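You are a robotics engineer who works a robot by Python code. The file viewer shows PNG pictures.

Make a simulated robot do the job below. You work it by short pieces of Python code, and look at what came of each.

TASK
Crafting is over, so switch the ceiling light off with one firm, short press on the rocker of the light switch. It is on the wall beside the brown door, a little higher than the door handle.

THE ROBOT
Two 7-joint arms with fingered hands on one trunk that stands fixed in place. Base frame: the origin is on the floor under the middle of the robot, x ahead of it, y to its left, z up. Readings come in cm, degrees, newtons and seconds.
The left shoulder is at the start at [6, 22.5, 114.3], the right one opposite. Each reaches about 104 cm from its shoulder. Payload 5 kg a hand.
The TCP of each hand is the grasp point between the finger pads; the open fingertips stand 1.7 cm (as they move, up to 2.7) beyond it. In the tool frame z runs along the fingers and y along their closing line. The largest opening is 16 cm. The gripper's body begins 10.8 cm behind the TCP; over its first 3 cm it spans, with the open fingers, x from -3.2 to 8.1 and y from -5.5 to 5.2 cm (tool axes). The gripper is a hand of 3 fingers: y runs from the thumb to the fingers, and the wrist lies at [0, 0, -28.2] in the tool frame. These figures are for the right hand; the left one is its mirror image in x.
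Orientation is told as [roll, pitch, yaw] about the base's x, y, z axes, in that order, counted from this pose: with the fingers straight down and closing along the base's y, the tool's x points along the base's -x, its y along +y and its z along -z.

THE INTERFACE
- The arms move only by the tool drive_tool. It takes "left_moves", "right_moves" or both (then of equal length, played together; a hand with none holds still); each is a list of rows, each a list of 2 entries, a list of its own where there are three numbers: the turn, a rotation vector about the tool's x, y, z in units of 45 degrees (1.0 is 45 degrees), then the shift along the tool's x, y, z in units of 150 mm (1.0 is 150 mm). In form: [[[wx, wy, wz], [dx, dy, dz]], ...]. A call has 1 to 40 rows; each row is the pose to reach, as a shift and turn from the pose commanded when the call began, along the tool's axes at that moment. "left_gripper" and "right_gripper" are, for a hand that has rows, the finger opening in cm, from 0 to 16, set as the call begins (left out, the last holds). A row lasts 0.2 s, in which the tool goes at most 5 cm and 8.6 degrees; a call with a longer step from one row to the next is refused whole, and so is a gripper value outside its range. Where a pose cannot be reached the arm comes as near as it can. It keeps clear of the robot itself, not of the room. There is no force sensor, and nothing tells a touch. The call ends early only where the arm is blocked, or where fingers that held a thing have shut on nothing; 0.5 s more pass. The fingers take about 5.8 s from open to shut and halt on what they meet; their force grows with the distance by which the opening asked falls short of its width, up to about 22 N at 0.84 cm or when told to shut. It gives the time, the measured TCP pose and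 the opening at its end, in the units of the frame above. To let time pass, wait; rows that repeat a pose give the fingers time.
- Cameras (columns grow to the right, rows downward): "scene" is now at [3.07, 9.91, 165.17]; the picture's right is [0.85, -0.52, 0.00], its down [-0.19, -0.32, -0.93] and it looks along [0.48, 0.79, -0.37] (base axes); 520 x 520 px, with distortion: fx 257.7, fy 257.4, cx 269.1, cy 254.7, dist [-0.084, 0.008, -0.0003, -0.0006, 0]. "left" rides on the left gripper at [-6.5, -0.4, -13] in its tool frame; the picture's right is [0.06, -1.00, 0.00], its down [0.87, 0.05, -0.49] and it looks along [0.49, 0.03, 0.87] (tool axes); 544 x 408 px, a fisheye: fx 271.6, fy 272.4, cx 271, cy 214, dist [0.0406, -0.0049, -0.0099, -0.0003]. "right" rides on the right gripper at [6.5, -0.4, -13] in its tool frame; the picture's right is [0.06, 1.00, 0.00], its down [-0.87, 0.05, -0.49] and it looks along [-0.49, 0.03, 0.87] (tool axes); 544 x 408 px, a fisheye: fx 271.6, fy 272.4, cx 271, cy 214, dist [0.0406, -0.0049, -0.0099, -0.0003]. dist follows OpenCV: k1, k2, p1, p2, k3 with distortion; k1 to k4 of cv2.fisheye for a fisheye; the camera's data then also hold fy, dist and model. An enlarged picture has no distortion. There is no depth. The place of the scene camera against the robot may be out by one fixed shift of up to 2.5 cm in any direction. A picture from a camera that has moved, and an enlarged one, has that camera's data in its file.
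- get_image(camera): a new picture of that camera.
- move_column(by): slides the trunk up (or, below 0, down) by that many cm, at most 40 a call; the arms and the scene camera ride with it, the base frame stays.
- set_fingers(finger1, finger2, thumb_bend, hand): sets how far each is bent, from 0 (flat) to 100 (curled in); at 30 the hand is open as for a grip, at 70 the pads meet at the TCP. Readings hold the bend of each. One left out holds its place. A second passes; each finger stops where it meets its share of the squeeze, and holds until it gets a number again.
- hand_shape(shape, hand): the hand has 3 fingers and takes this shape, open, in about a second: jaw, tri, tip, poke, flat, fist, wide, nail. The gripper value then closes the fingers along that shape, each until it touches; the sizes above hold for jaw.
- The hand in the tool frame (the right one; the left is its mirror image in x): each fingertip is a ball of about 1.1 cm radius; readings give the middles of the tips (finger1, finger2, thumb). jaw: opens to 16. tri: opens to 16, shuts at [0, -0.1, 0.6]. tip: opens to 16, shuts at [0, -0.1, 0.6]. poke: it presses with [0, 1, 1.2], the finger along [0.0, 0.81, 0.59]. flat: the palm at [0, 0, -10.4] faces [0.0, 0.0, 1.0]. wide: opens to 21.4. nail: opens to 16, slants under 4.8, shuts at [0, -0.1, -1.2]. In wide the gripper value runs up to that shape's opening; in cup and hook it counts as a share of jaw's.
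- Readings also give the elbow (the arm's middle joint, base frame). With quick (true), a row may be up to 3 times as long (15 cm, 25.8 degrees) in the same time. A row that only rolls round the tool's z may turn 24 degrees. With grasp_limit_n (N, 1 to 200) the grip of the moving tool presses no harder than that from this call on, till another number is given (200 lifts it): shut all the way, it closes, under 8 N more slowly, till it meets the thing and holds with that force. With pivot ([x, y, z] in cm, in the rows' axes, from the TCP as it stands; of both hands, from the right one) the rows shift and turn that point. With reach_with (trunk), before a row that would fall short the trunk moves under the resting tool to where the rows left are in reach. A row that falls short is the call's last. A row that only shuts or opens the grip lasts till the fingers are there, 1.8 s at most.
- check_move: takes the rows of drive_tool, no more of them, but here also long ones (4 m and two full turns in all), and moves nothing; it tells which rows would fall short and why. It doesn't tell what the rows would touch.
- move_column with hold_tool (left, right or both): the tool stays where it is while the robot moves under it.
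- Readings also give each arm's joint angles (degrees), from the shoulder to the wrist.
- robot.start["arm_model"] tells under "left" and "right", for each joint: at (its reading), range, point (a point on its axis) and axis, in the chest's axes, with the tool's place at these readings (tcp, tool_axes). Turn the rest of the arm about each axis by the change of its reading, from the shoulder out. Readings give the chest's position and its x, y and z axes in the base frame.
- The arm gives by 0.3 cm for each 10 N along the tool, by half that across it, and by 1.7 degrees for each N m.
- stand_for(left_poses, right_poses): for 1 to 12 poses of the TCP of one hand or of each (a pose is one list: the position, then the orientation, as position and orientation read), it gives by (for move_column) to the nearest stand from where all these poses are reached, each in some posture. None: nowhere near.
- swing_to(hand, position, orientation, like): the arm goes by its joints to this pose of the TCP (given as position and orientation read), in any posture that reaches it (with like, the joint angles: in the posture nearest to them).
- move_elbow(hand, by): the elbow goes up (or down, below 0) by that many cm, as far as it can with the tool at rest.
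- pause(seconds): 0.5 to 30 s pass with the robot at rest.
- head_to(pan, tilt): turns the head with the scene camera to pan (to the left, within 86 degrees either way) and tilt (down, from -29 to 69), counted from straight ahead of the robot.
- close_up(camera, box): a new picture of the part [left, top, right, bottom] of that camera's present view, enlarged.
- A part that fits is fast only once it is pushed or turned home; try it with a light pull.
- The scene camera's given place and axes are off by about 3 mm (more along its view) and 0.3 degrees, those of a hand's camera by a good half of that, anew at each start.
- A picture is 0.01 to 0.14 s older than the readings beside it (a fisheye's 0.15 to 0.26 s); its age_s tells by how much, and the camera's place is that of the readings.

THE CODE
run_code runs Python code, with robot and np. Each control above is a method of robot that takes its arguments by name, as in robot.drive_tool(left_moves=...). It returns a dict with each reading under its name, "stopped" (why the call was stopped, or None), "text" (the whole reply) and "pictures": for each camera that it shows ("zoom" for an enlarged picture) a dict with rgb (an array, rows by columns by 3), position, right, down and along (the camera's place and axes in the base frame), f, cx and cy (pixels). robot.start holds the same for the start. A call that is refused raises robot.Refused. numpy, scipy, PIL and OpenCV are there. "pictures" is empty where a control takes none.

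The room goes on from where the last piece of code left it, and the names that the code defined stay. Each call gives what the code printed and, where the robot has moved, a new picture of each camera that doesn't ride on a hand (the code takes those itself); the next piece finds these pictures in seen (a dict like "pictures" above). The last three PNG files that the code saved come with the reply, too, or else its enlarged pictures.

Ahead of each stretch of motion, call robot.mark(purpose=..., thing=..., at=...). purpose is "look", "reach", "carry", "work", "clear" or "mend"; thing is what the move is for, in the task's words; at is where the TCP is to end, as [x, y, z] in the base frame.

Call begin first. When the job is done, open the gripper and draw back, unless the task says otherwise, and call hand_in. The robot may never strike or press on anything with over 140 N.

Request:
begin()

```text
The code runs in /workdir/runs/start0.
time: 0.0
left_position: [36.81, 38.4, 135.08]
left_orientation: [0.1, -0.1, 0.0]
left_grip_width: 15.95
left_shape: jaw
left_bend: [30.0, 30.0, 30.0]
left_fingertips: [[-1.61, 9.06, 0.62], [1.57, 9.18, 0.54], [0.03, -9.2, 0.51]]
left_joint angles: [23.1, -10.5, 20.7, 87.5, -61.0, 125.8, 39.6]
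left_elbow: [2.9, 33.52, 152.75]
right_position: [36.2, 6.91, 135.32]
right_orientation: [0.1, 0.1, 0.0]
right_grip_width: 16.0
right_shape: jaw
right_bend: [30.0, 30.0, 30.0]
right_fingertips: [[1.46, 9.0, 0.61], [-1.46, 9.01, 0.75], [-0.01, -9.14, 0.55]]
right_joint angles: [-66.6, 21.8, -15.6, 74.7, -50.2, 124.2, -82.4]
right_elbow: [14.22, -19.46, 153.63]
trunk travel left (down, up): [-53.1, 5.9]
chest position: [0.03, -0.02, 114.4]
chest axes: [[1.0, 0.0, 0.0], [0.0, 1.0, -0.0001], [0.0, 0.0001, 1.0]]
head pan, tilt: [58.5, 21.8]
at 0 s; pictures: scene
```

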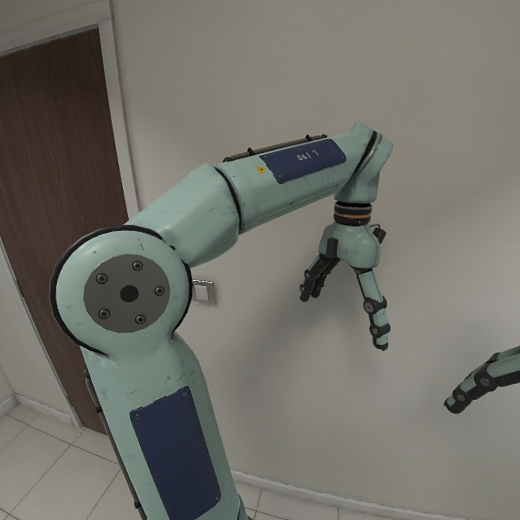

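```python
from PIL import Image
import json
print(robot.start.keys())
print(json.dumps(robot.start["arm_model"], default=lambda o: np.array(o).tolist()))
def sv(p,name,s=1):
    im=Image.fromarray(np.array(p['rgb']).astype(np.uint8))
    if s!=1: im=im.resize((int(im.width*s),int(im.height*s)),Image.LANCZOS)
    im.save(name)
def info(p): return {k:(np.round(v,4).tolist() if not isinstance(v,str) else v) for k,v in p.items() if k!='rgb'}
s0=robot.start['pictures']['scene']; print(info(s0))
z0=robot.close_up(camera='scene',box=[165,255,245,335])['pictures']['zoom']; print(info(z0)); sv(z0,'z0.png')
l0=robot.get_image(camera='left')['pictures']['left']; print(info(l0)); sv(l0,'l0.png',1.5)
r0=robot.get_image(camera='right')['pictures']['right']; print(info(r0)); sv(r0,'r0.png',1.5)
```

```text
dict_keys(['stopped', 'text', 'time', 'left_position', 'left_orientation', 'left_grip_width', 'left_shape', 'left_bend', 'left_fingertips', 'left_joint angles', 'left_elbow', 'right_position', 'right_orientation', 'right_grip_width', 'right_shape', 'right_bend', 'right_fingertips', 'right_joint angles', 'right_elbow', 'trunk travel left (down, up)', 'chest position', 'chest axes', 'head pan, tilt', 'pictures', 'arm_model'])
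{"left": {"at": [23.12, -10.48, 20.68, 87.5, -61.01, 125.8, 39.55], "range": [[-129.0, 129.0], [-84.0, 118.0], [-147.0, 147.0], [2.0, 147.0], [-164.0, 164.0], [-164.0, 164.0], [-172.0, 172.0]], "point": [[6.0, 16.62, -16.03], [6.0, 22.47, 0.01], [3.98, 25.72, 11.44], [3.11, 33.68, 38.67], [13.34, 35.89, 44.46], [36.8, 38.39, 48.99], [36.8, 38.4, 41.99]], "axis": [[0.0, 0.3428, 0.9394], [-0.3927, 0.864, -0.3153], [0.1672, -0.27, -0.9482], [-0.048, 0.9584, -0.2814], [-0.9765, -0.1043, -0.1885], [-0.6677, 0.5514, 0.5002], [0.0, -0.0002, 1.0]], "slides": [false, false, false, false, false, false, false], "tcp": [36.8, 38.4, 20.82], "tool_axes": [[-1.0, 0.0001, 0.0], [0.0001, 1.0, 0.0002], [0.0, 0.0002, -1.0]]}, "right": {"at": [-66.56, 21.8, -15.63, 74.73, -50.18, 124.24, -82.45], "range": [[-129.0, 129.0], [-84.0, 118.0], [-147.0, 147.0], [2.0, 147.0], [-164.0, 164.0], [-164.0, 164.0], [-172.0, 172.0]], "point": [[6.0, -16.64, -16.04], [6.0, -22.49, 0.01], [7.78, -22.48, 11.92], [14.28, -19.35, 39.38], [21.23, -11.51, 45.13], [36.14, 6.87, 49.28], [36.14, 6.88, 42.28]], "axis": [[0.0, 0.343, -0.9393], [-0.9175, 0.3737, 0.1364], [0.1477, 0.0015, 0.989], [-0.784, 0.6098, 0.1161], [0.6206, 0.765, 0.1725], [-0.1135, 0.8587, -0.4999], [0.0006, 0.0005, -1.0]], "slides": [false, false, false, false, false, false, false], "tcp": [36.16, 6.89, 21.1], "tool_axes": [[-1.0, 0.0, -0.0006], [0.0, 1.0, 0.0005], [0.0006, 0.0005, -1.0]]}}
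{'position': [3.07, 9.91, 165.17], 'right': [0.8528, -0.5223, 0.0], 'down': [-0.194, -0.3168, -0.9285], 'along': [0.4849, 0.7918, -0.3714], 'f': 257.7, 'cx': 269.1, 'cy': 254.7, 'fy': 257.4, 'dist': [-0.084, 0.008, -0.0003, -0.0006, 0.0], 'model': 'radial', 'age_s': 0.04}
{'position': [3.07, 9.91, 165.17], 'right': [0.8528, -0.5223, 0.0], 'down': [-0.194, -0.3168, -0.9285], 'along': [0.4849, 0.7918, -0.3714], 'f': 1628.9, 'cx': 672.1, 'cy': -1.1, 'age_s': 0.04}
{'position': [43.22, 38.15, 148.21], 'right': [-0.061, -0.9982, 0.0008], 'down': [-0.8682, 0.0535, 0.4933], 'along': [-0.4924, 0.0294, -0.8699], 'f': 271.6, 'cx': 271.0, 'cy': 214.0, 'fy': 272.4, 'dist': [0.0406, -0.0049, -0.0099, -0.0003], 'model': 'fisheye', 'age_s': 0.193}
{'position': [29.49, 6.44, 148.47], 'right': [-0.062, 0.9981, -0.0011], 'down': [0.8689, 0.0545, 0.4919], 'along': [0.4911, 0.0295, -0.8706], 'f': 271.6, 'cx': 271.0, 'cy': 214.0, 'fy': 272.4, 'dist': [0.0406, -0.0049, -0.0099, -0.0003], 'model': 'fisheye', 'age_s': 0.184}
at 0 s; pictures: z0.png, l0.png, r0.png
```

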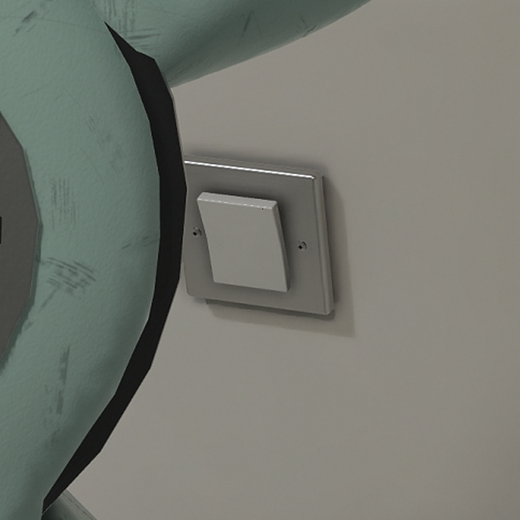

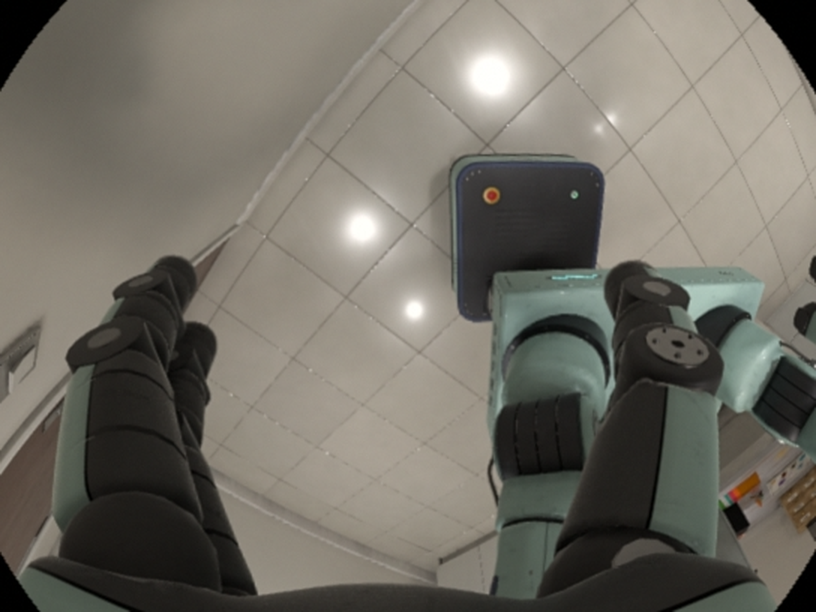

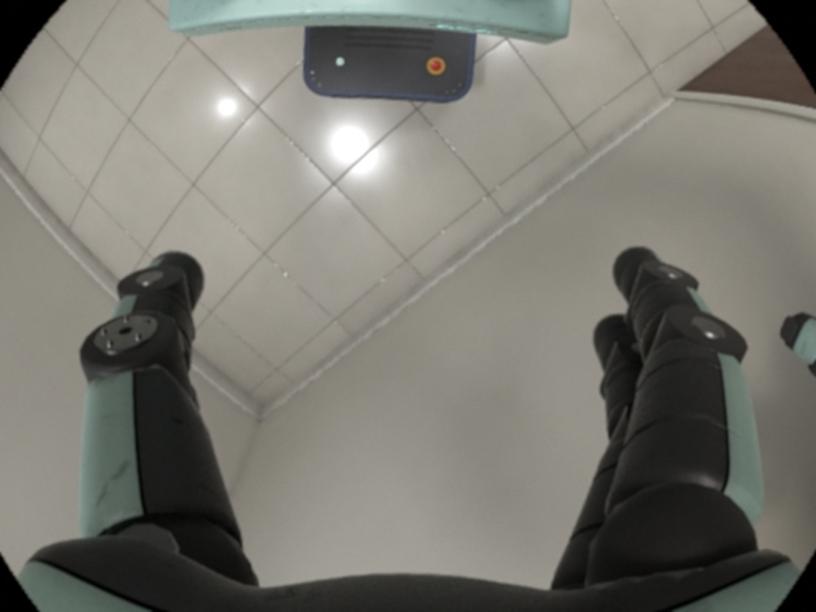

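```python
z1=robot.close_up(camera='scene',box=[183,271,225,313])['pictures']['zoom']; print(info(z1)); sv(z1,'z1.png',2)
z2=robot.close_up(camera='left',box=[0,200,70,280])['pictures']['zoom']; print(info(z2)); sv(z2,'z2.png',2)
sv(s0,'s0.png',2)
```

```text
{'position': [3.07, 9.91, 165.17], 'right': [0.8528, -0.5223, 0.0], 'down': [-0.194, -0.3168, -0.9285], 'along': [0.4849, 0.7918, -0.3714], 'f': 3111.1, 'cx': 1053.5, 'cy': -196.1, 'age_s': 0.04}
{'position': [43.22, 38.15, 148.21], 'right': [-0.061, -0.9982, 0.0008], 'down': [-0.8682, 0.0535, 0.4933], 'along': [-0.4924, 0.0294, -0.8699], 'f': 866.3, 'cx': 1314.4, 'cy': 145.2, 'age_s': 0.193}
at 0 s; pictures: z1.png, z2.png, s0.png
```

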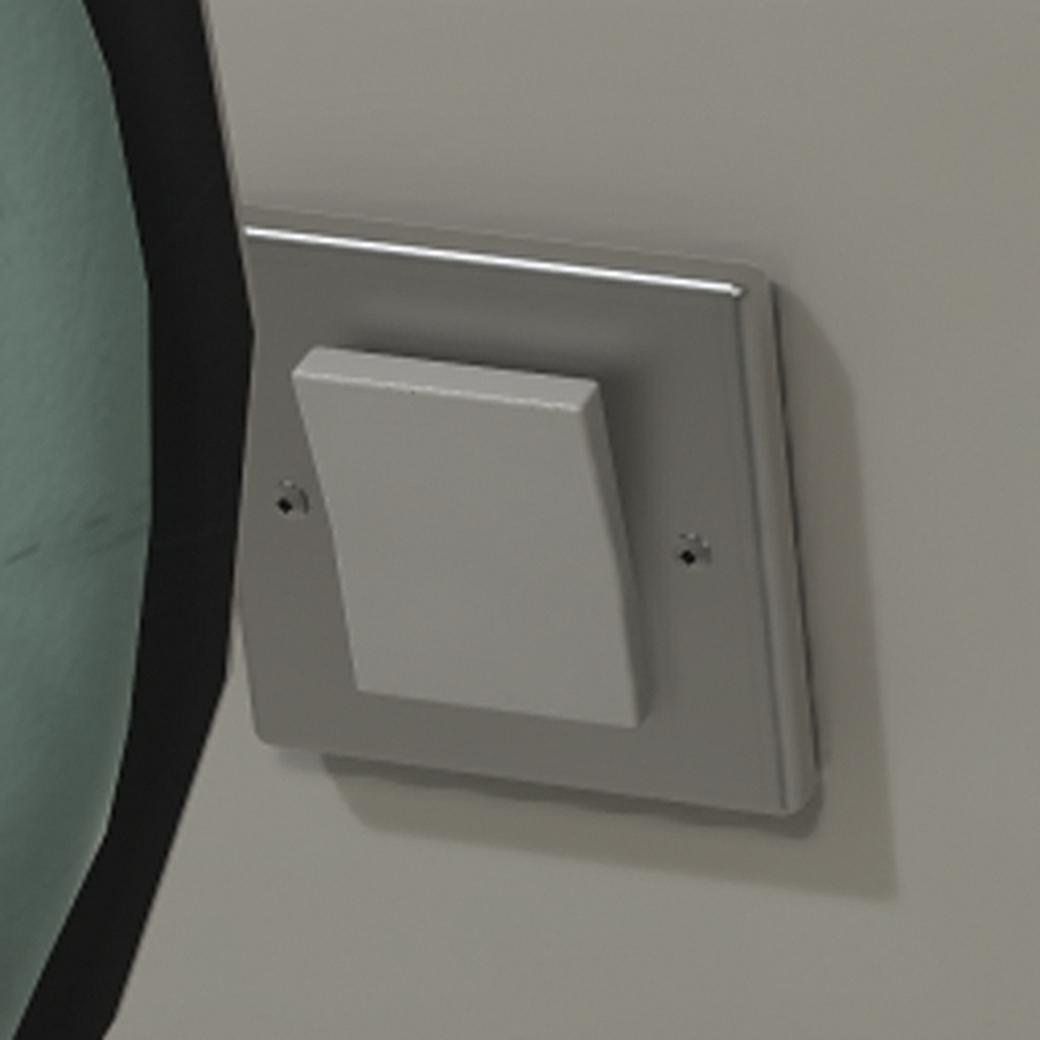

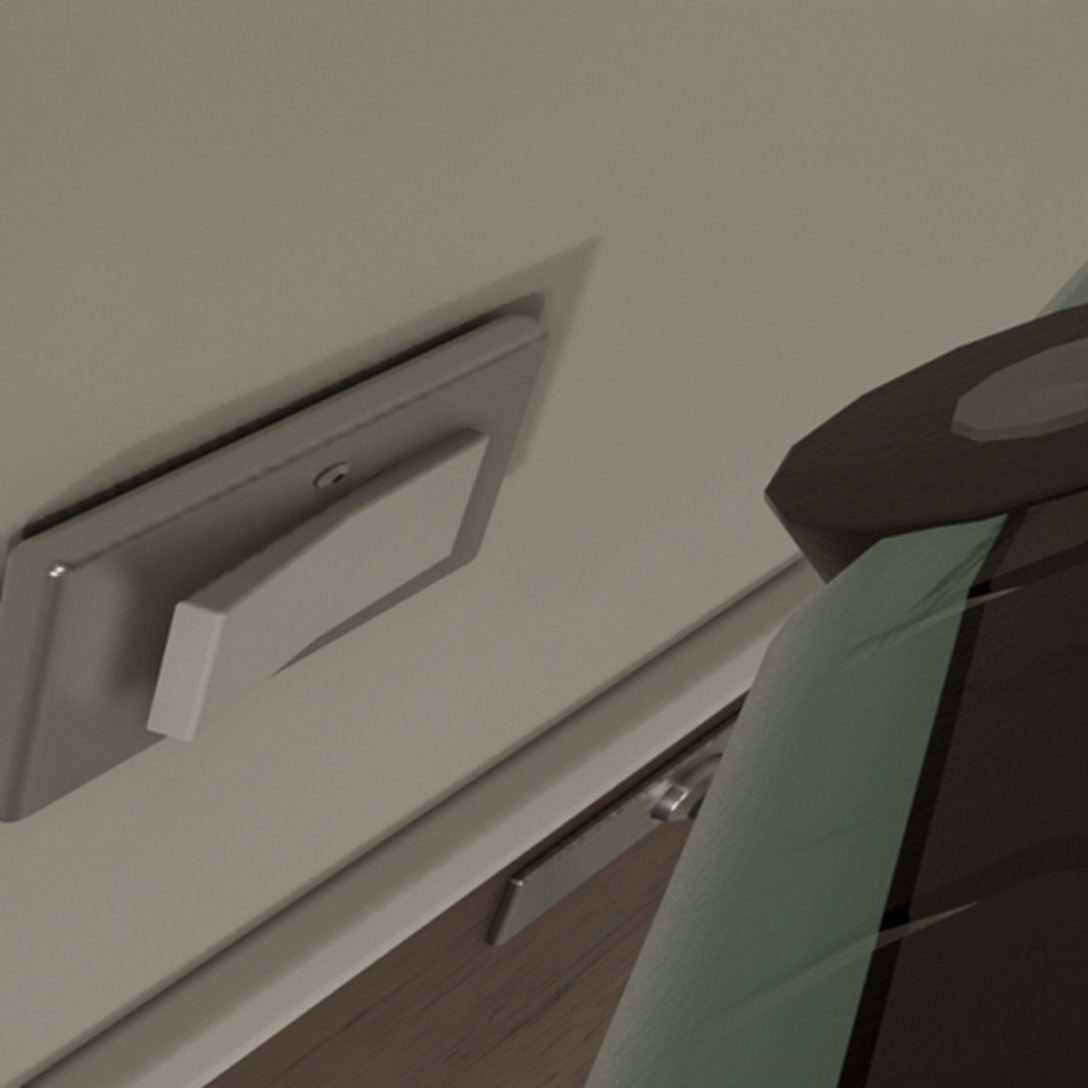

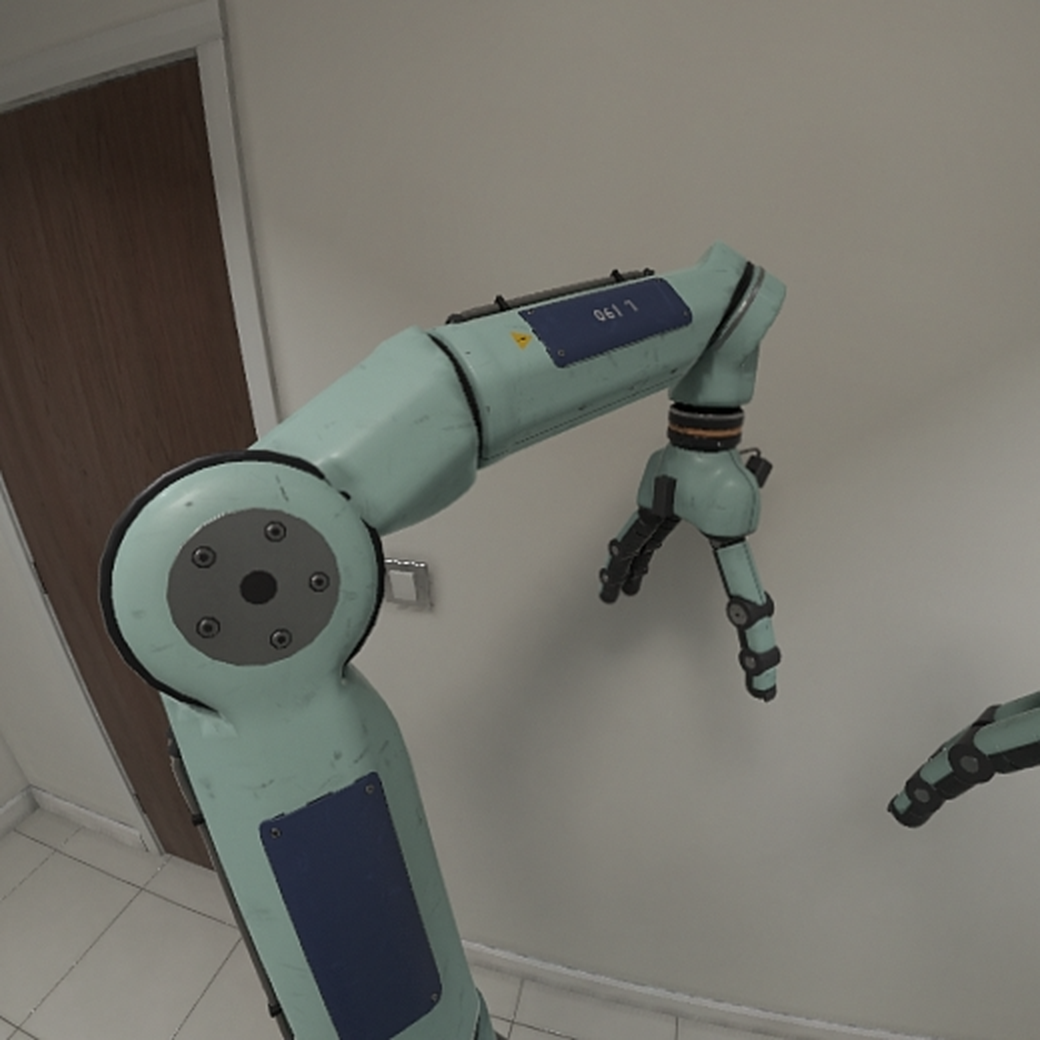

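```python
import cv2
from scipy.spatial.transform import Rotation as Rot
np.set_printoptions(precision=3,suppress=True)
def ray(p,u,v,s=1):
    u=(u+0.5)/s-0.5; v=(v+0.5)/s-0.5
    K=np.array([[p['f'],0,p['cx']],[0,p.get('fy',p['f']),p['cy']],[0,0,1.]])
    pt=np.array([[[u,v]]],float)
    if p.get('model')=='fisheye': x,y=cv2.fisheye.undistortPoints(pt,K,np.array(p['dist']))[0,0]
    elif p.get('model')=='radial': x,y=cv2.undistortPoints(pt,K,np.array(p['dist']))[0,0]
    else: x,y=(u-p['cx'])/p['f'],(v-p['cy'])/p['f']
    d=x*np.array(p['right'])+y*np.array(p['down'])+np.array(p['along'])
    return np.array(p['position'],float),d/np.linalg.norm(d)
def proj(p,X,s=1):
    d=np.array(X)-np.array(p['position']); c=np.array([d@np.array(p[k]) for k in('right','down','along')])
    K=np.array([[p['f'],0,p['cx']],[0,p.get('fy',p['f']),p['cy']],[0,0,1.]])
    if p.get('model')=='fisheye': uv=cv2.fisheye.projectPoints(c.reshape(1,1,3),np.zeros(3),np.zeros(3),K,np.array(p['dist']))[0].ravel()
    else: uv=cv2.projectPoints(c.reshape(1,1,3),np.zeros(3),np.zeros(3),K,np.array(p.get('dist',[0.]*5),float))[0].ravel()
    return (uv+0.5)*s-0.5
def tri(rs):
    A=np.zeros((3,3));b=np.zeros(3)
    for o,d in rs:
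        M=np.eye(3)-np.outer(d,d);A+=M;b+=M@o
    X=np.linalg.solve(A,b)
    return X,[np.linalg.norm(np.cross(X-o,d)) for o,d in rs]
pts={'TR':((583,410),(223,614)),'TL':((293,374),(191,740)),'BR':((637,727),(489,434)),'BL':((358,689),(451,555)),'scrR':((689,556),(338,478)),'TRb':((598,381),(177,602)),'TLb':((316,347),(147,728))}
P={}
for k,(a,b) in pts.items():
    P[k],e=tri([ray(z1,*a,2),ray(z2,*b,2)]); print(k,P[k],np.round(e,2))
def floor(p,u,v,s,z=0):
    o,d=ray(p,u,v,s); return o+d*(z-o[2])/d[2]
for uv in [(470,964),(700,1017),(800,1036),(150,851),(40,808)]: print('scene',floor(s0,*uv,2))
for uv in [(262,407),(420,277),(505,216),(668,98)]: print('right',floor(r0,*uv,1.5))
for uv in [(245,224),(308,139),(382,51)]: print('left',floor(l0,*uv,1.5))
R0=np.diag([-1.,1,-1])
def Rof(o): return Rot.from_euler('xyz',o,degrees=True).as_matrix()@R0
def oof(R): return Rot.from_matrix(R@R0.T).as_euler('xyz',degrees=True)
st=robot.start
for h in('left','right'):
    for t in st[h+'_fingertips']:
        X=np.array(st[h+'_position'])+Rof(st[h+'_orientation'])@np.array(t); print(h,X,proj(s0,X,2))
z3=robot.close_up(camera='scene',box=[290,255,400,365])['pictures']['zoom']; sv(z3,'z3.png',2)
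z4=robot.close_up(camera='scene',box=[430,350,510,430])['pictures']['zoom']; sv(z4,'z4.png',2)
for h,z in(('left',z3),('right',z4)):
    for t in st[h+'_fingertips']:
        X=np.array(st[h+'_position'])+Rof(st[h+'_orientation'])@np.array(t); print(h,X,proj(z,X,2))
```

```text
TR [ 24.549  85.024 122.902] [0.27 0.27]
TL [ 21.458  88.196 122.843] [0.28 0.28]
BR [ 24.998  85.492 117.477] [0.24 0.24]
BL [ 21.913  88.519 117.493] [0.25 0.25]
scrR [ 25.81   84.948 120.268] [0.25 0.25]
TRb [ 24.941  85.522 122.995] [0.28 0.28]
TLb [ 21.911  88.602 122.953] [0.28 0.28]
scene [26.626 84.433  0.   ]
scene [70.977 41.418  0.   ]
scene [88.691 23.82   0.   ]
scene [-54.043 166.529   0.   ]
scene [-93.532 204.722   0.   ]
right [167.206 -58.273   0.   ]
right [92.891 15.463  0.   ]
right [65.515 45.662  0.   ]
right [  8.866 105.608   0.   ]
left [  6.621 103.506   0.   ]
left [35.606 73.667  0.   ]
left [63.969 45.111  0.   ]
left [ 38.421  47.461 134.479] [631.352 595.496]
left [ 35.241  47.581 134.553] [608.777 602.392]
left [ 36.781  29.201 134.554] [756.4   693.643]
right [ 34.739  15.911 134.728] [900.012 815.679]
right [ 37.659  15.921 134.583] [919.354 795.383]
right [ 36.209  -2.229 134.754] [1319.911 1088.958]
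left [ 38.421  47.461 134.479] [231.426 388.879]
left [ 35.241  47.581 134.553] [128.905 419.792]
left [ 36.781  29.201 134.554] [820.15  852.681]
right [ 34.739  15.911 134.728] [263.342 671.404]
right [ 37.659  15.921 134.583] [367.559 565.304]
right [ 36.209  -2.229 134.754] [3256.729 2689.327]
at 0 s; pictures: z3.png, z4.png
```

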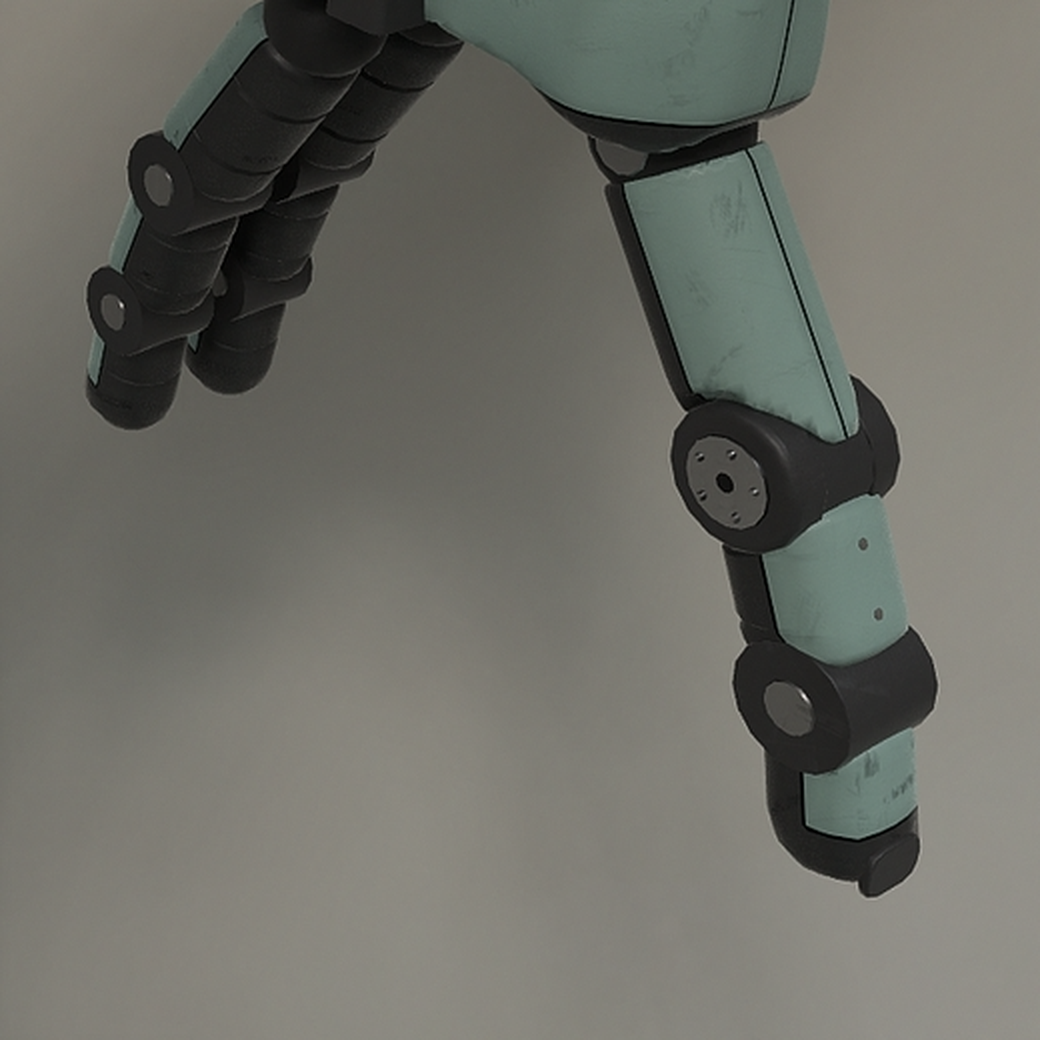

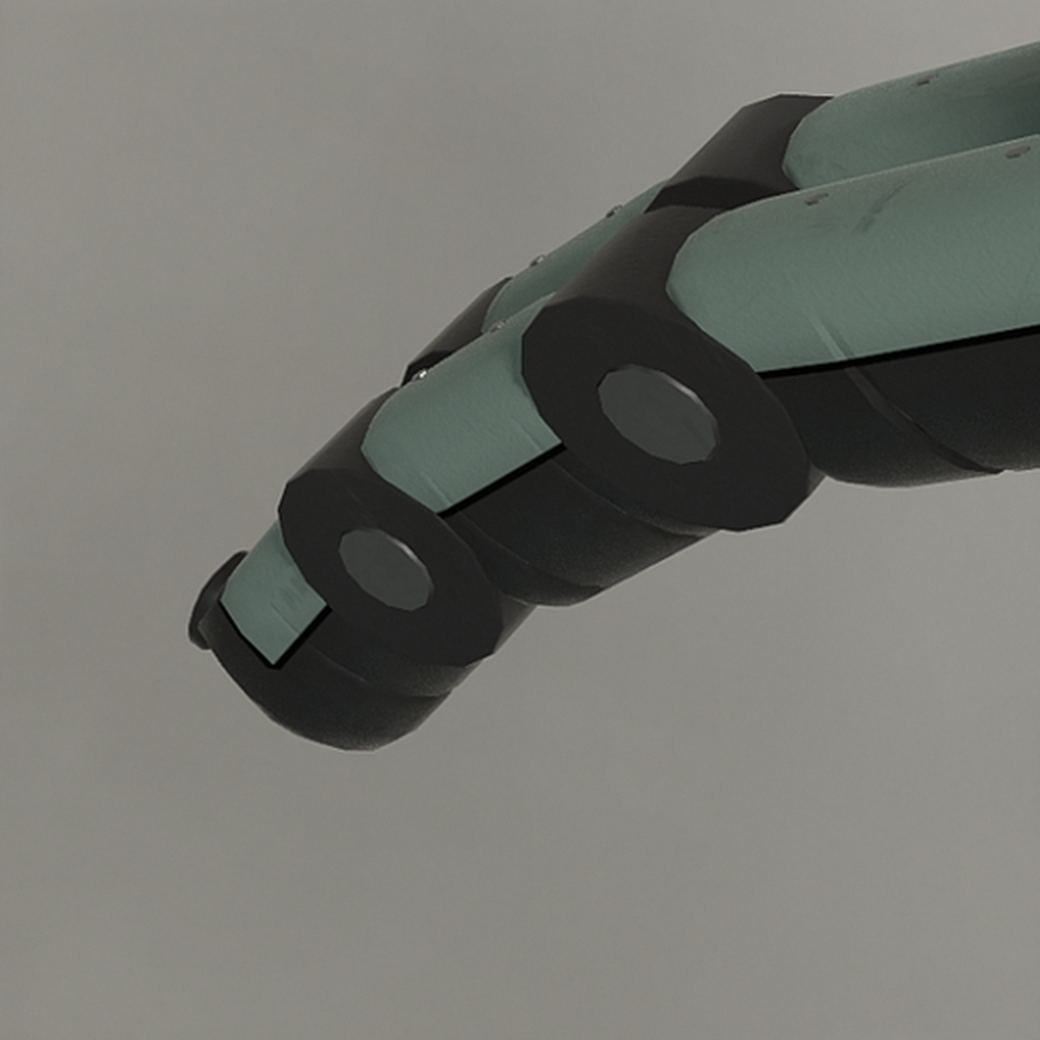

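```python
from scipy.optimize import least_squares
obs=[(z3,[38.421,47.461,134.479],(231,350)),(z3,[35.241,47.581,134.553],(133,385)),(z3,[36.781,29.201,134.554],(842,808)),(z4,[34.739,15.911,134.728],(325,645))]
def sh(p,s):
    q=dict(p);q['position']=np.array(p['position'])+s;return q
def res(s):
    r=[]
    for z,X,uv in obs:
        o,d=ray(sh(z,s),*uv,2); r+=list(np.cross(np.array(X)-o,d))
    return np.array(r)
f=least_squares(res,np.zeros(3)); S=f.x; print(S,f.fun)
for k,(a,b) in pts.items():
    P[k],e=tri([ray(sh(z1,S),*a,2),ray(z2,*b,2)]); print(k,P[k],np.round(e,2))
for uv in [(470,964),(700,1017),(800,1036),(150,851),(40,808)]: print('scene',floor(sh(s0,S),*uv,2))
```

```text
[ 0.46   0.494 -1.476] [ 0.044  0.019  0.076 -0.08   0.017 -0.066  0.052 -0.094 -0.001 -0.018
  0.052 -0.01 ]
TR [ 24.653  84.492 122.597] [0.26 0.26]
TL [ 21.611  87.56  122.575] [0.25 0.25]
BR [ 25.088  85.036 117.183] [0.25 0.25]
BL [ 22.049  87.956 117.246] [0.26 0.26]
scrR [ 25.894  84.478 119.957] [0.26 0.26]
TRb [ 25.041  84.986 122.688] [0.25 0.25]
TLb [ 22.059  87.963 122.682] [0.25 0.25]
scene [26.876 84.26   0.   ]
scene [70.83  41.631  0.   ]
scene [88.386 24.189  0.   ]
scene [-53.073 165.623   0.   ]
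scene [-92.209 203.474   0.   ]
at 0 s; pictures: none, as the robot has not moved
```

```python
robot.mark(purpose="reach",thing="rocker of the light switch",at=[18.5,81.4,121.8])
r=robot.hand_shape(shape='poke',hand='left'); print(r['text'])
z5=robot.close_up(camera='scene',box=[290,225,410,345])['pictures']['zoom']; sv(z5,'z5.png',2)
l1=robot.get_image(camera='left')['pictures']['left']; sv(l1,'l1.png',1.5)
```

```text
time: 1.6
left_position: [36.81, 38.4, 135.08]
left_orientation: [0.1, -0.1, 0.0]
left_grip_width: 0.01
left_shape: poke
left_bend: [71.0, 71.0, 100.0]
left_fingertips: [[-1.47, 2.16, -2.0], [1.54, 2.15, -2.02], [-0.03, 2.59, -1.75]]
left_joint angles: [23.1, -10.5, 20.7, 87.5, -61.0, 125.8, 39.5]
left_elbow: [2.9, 33.52, 152.75]
right_position: [36.2, 6.9, 135.32]
right_orientation: [0.1, 0.1, 0.0]
right_grip_width: 16.0
right_shape: jaw
right_bend: [30.0, 30.0, 30.0]
right_fingertips: [[1.46, 9.0, 0.61], [-1.46, 9.01, 0.75], [-0.01, -9.14, 0.55]]
right_joint angles: [-66.6, 21.8, -15.6, 74.7, -50.2, 124.2, -82.4]
right_elbow: [14.22, -19.46, 153.63]
trunk travel left (down, up): [-53.1, 5.9]
chest position: [0.03, -0.02, 114.4]
chest axes: [[1.0, 0.0, 0.0], [0.0, 1.0, -0.0001], [0.0, 0.0001, 1.0]]
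head pan, tilt: [58.5, 21.8]
at 2 s; pictures: scene, z5.png, l1.png
```

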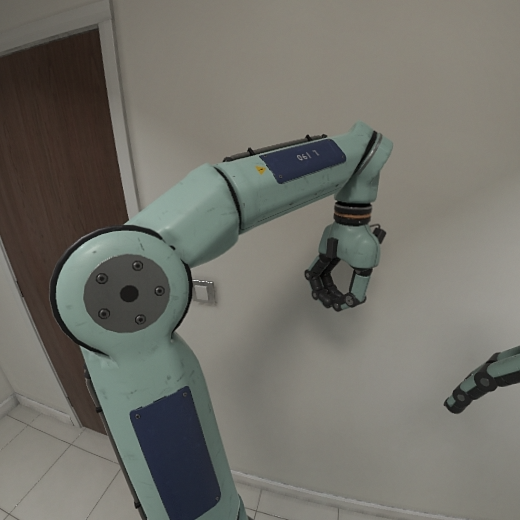

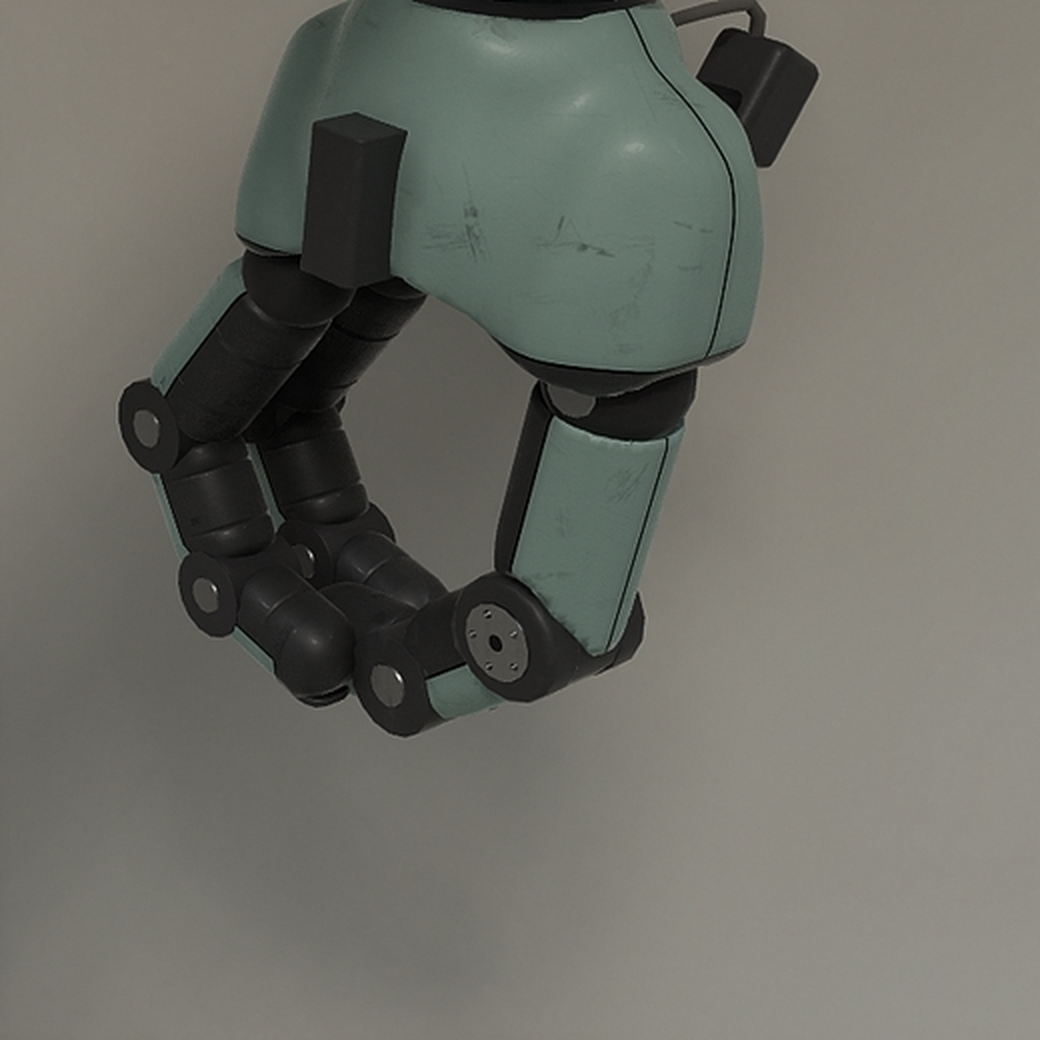

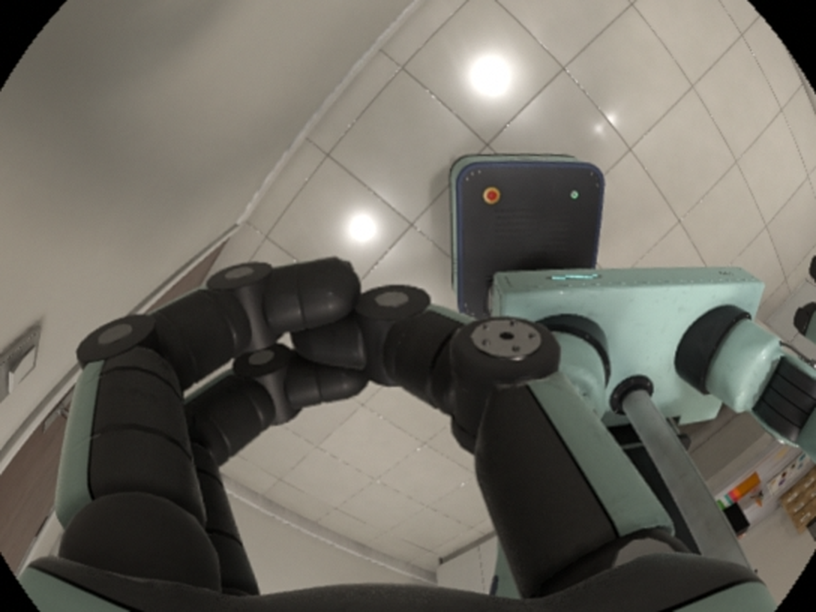

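```python
g=robot.get_image(camera='left'); print(g['text']); print(g.keys())
l1=g['pictures']['left']; sv(l1,'l1.png',1.5)
z6=robot.close_up(camera='left',box=[130,140,390,320])['pictures']['zoom']; sv(z6,'z6.png',2)
print([a for a in dir(robot) if not a.startswith('_')])
```

```text
taken
dict_keys(['stopped', 'text', 'taken', 'pictures'])
['Refused', 'start']
at 2 s; pictures: l1.png, z6.png
```

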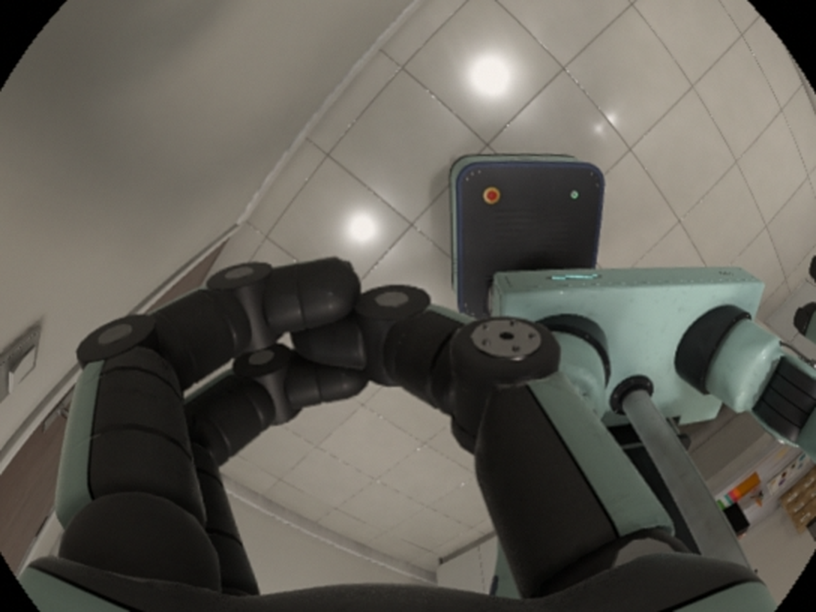

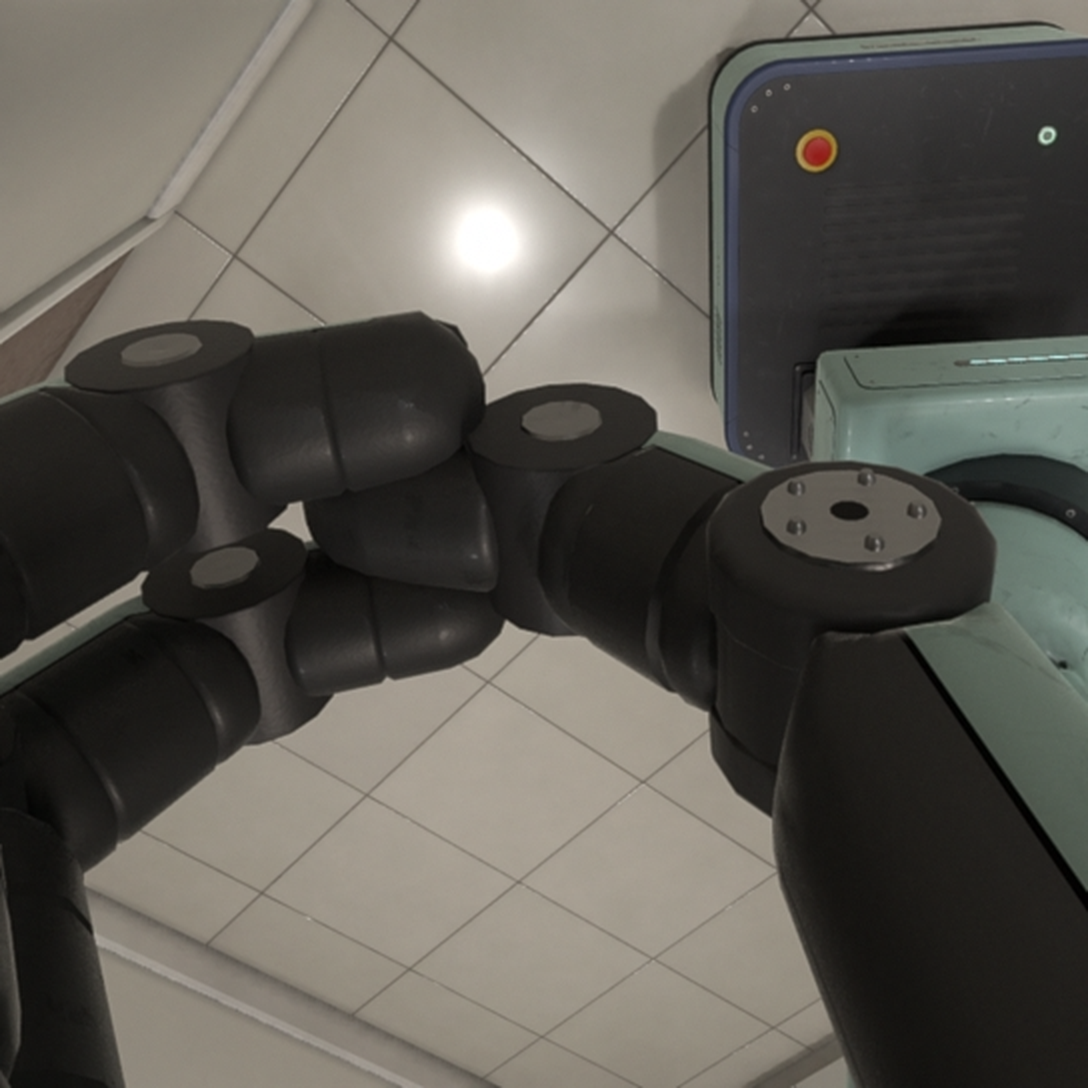

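```python
Rl=Rof(r['left_orientation']); pl=np.array(r['left_position'])
def toolray(p,u,v,s,R=Rl,t=pl):
    o,d=ray(p,u,v,s); return R.T@(o-t),R.T@d
def joint(a,b):
    o1,d1=toolray(sh(z5,S),*a,2); o2,d2=toolray(z6,*b,2)
    m=np.array([-1,1,1.])
    return tri([(o1,d1),(o2*m,d2*m)])
print('thumb distal joint',joint((387,685),(561,421)))
print('thumb middle joint',joint((496,642),(849,511)))
print('finger distal joint',joint((205,595),(160,349)))
for nm,uv,x in [('thumb dj',(561,421),-1.3),('thumb mj',(849,511),-1.6),('f dj',(160,349),-2.8),('f tip',(410,395),-1.47)]:
    o,d=toolray(z6,*uv,2); print(nm,o+d*(x-o[0])/d[0])
im=np.array(Image.open('z5.png'))
for t,c in [([0,1,1.2],(255,0,0)),([0,0,0],(0,255,0))]+[(t,(255,255,0)) for t in r['left_fingertips']]:
    uv=proj(sh(z5,S),pl+Rl@np.array(t),2); cv2.circle(im,tuple(int(a) for a in uv),6,c,-1)
Image.fromarray(im).save('z5m.png')
```

```text
thumb distal joint (array([ 0.77 ,  0.607, -1.645]), [np.float64(0.08161708217810112), np.float64(0.08161708217809863)])
thumb middle joint (array([ 1.031, -2.408, -4.51 ]), [np.float64(0.09210355017366399), np.float64(0.09210355017366655)])
finger distal joint (array([ 2.173,  5.272, -2.014]), [np.float64(0.06666219849259894), np.float64(0.06666219849259898)])
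thumb dj [-1.3    0.481 -2.86 ]
thumb mj [-1.6   -2.185 -5.559]
f dj [-2.8    4.372 -3.748]
f tip [-1.47   2.286 -2.286]
at 2 s; pictures: z5m.png
```

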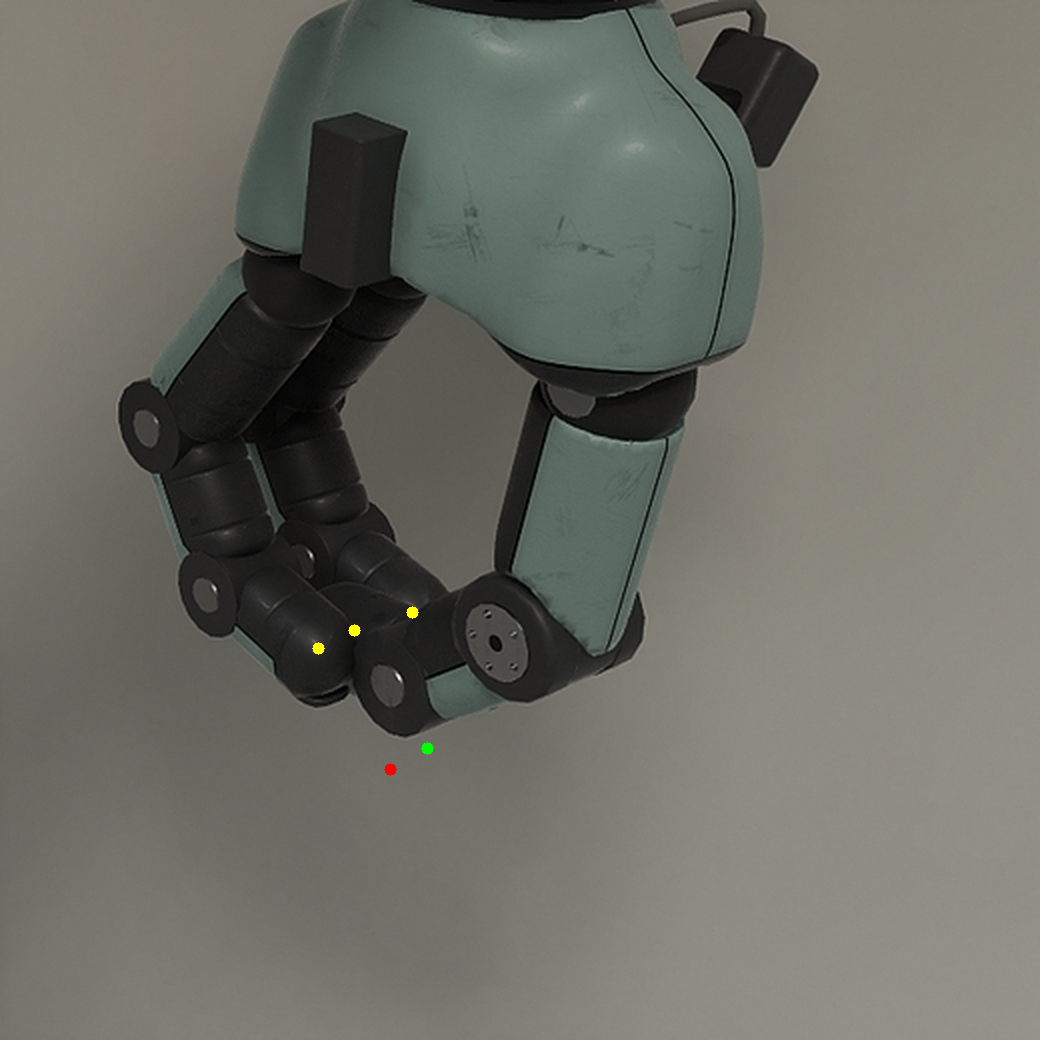

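```python
r=robot.set_fingers(thumb_bend=58,hand='left'); print(r['text'])
z5=robot.close_up(camera='scene',box=[290,235,410,355])['pictures']['zoom']; sv(z5,'z5.png',2)
z6=robot.close_up(camera='left',box=[160,120,420,320])['pictures']['zoom']; sv(z6,'z6.png',2)
```

```text
time: 2.9
left_position: [36.81, 38.4, 135.08]
left_orientation: [0.1, -0.1, 0.0]
left_grip_width: 0.06
left_shape: fingers
left_bend: [74.0, 74.0, 93.0]
left_fingertips: [[-1.51, 1.99, -2.65], [1.52, 2.02, -2.66], [-0.01, 2.42, -2.6]]
left_joint angles: [23.1, -10.5, 20.7, 87.5, -61.0, 125.8, 39.6]
left_elbow: [2.9, 33.52, 152.75]
right_position: [36.2, 6.9, 135.32]
right_orientation: [0.1, 0.1, 0.0]
right_grip_width: 16.0
right_shape: jaw
right_bend: [30.0, 30.0, 30.0]
right_fingertips: [[1.46, 9.0, 0.61], [-1.46, 9.01, 0.75], [-0.01, -9.14, 0.55]]
right_joint angles: [-66.6, 21.8, -15.6, 74.7, -50.2, 124.2, -82.4]
right_elbow: [14.22, -19.46, 153.63]
trunk travel left (down, up): [-53.1, 5.9]
chest position: [0.03, -0.02, 114.4]
chest axes: [[1.0, 0.0, 0.0], [0.0, 1.0, -0.0001], [0.0, 0.0001, 1.0]]
head pan, tilt: [58.5, 21.8]
at 3 s; pictures: scene, z5.png, z6.png
```

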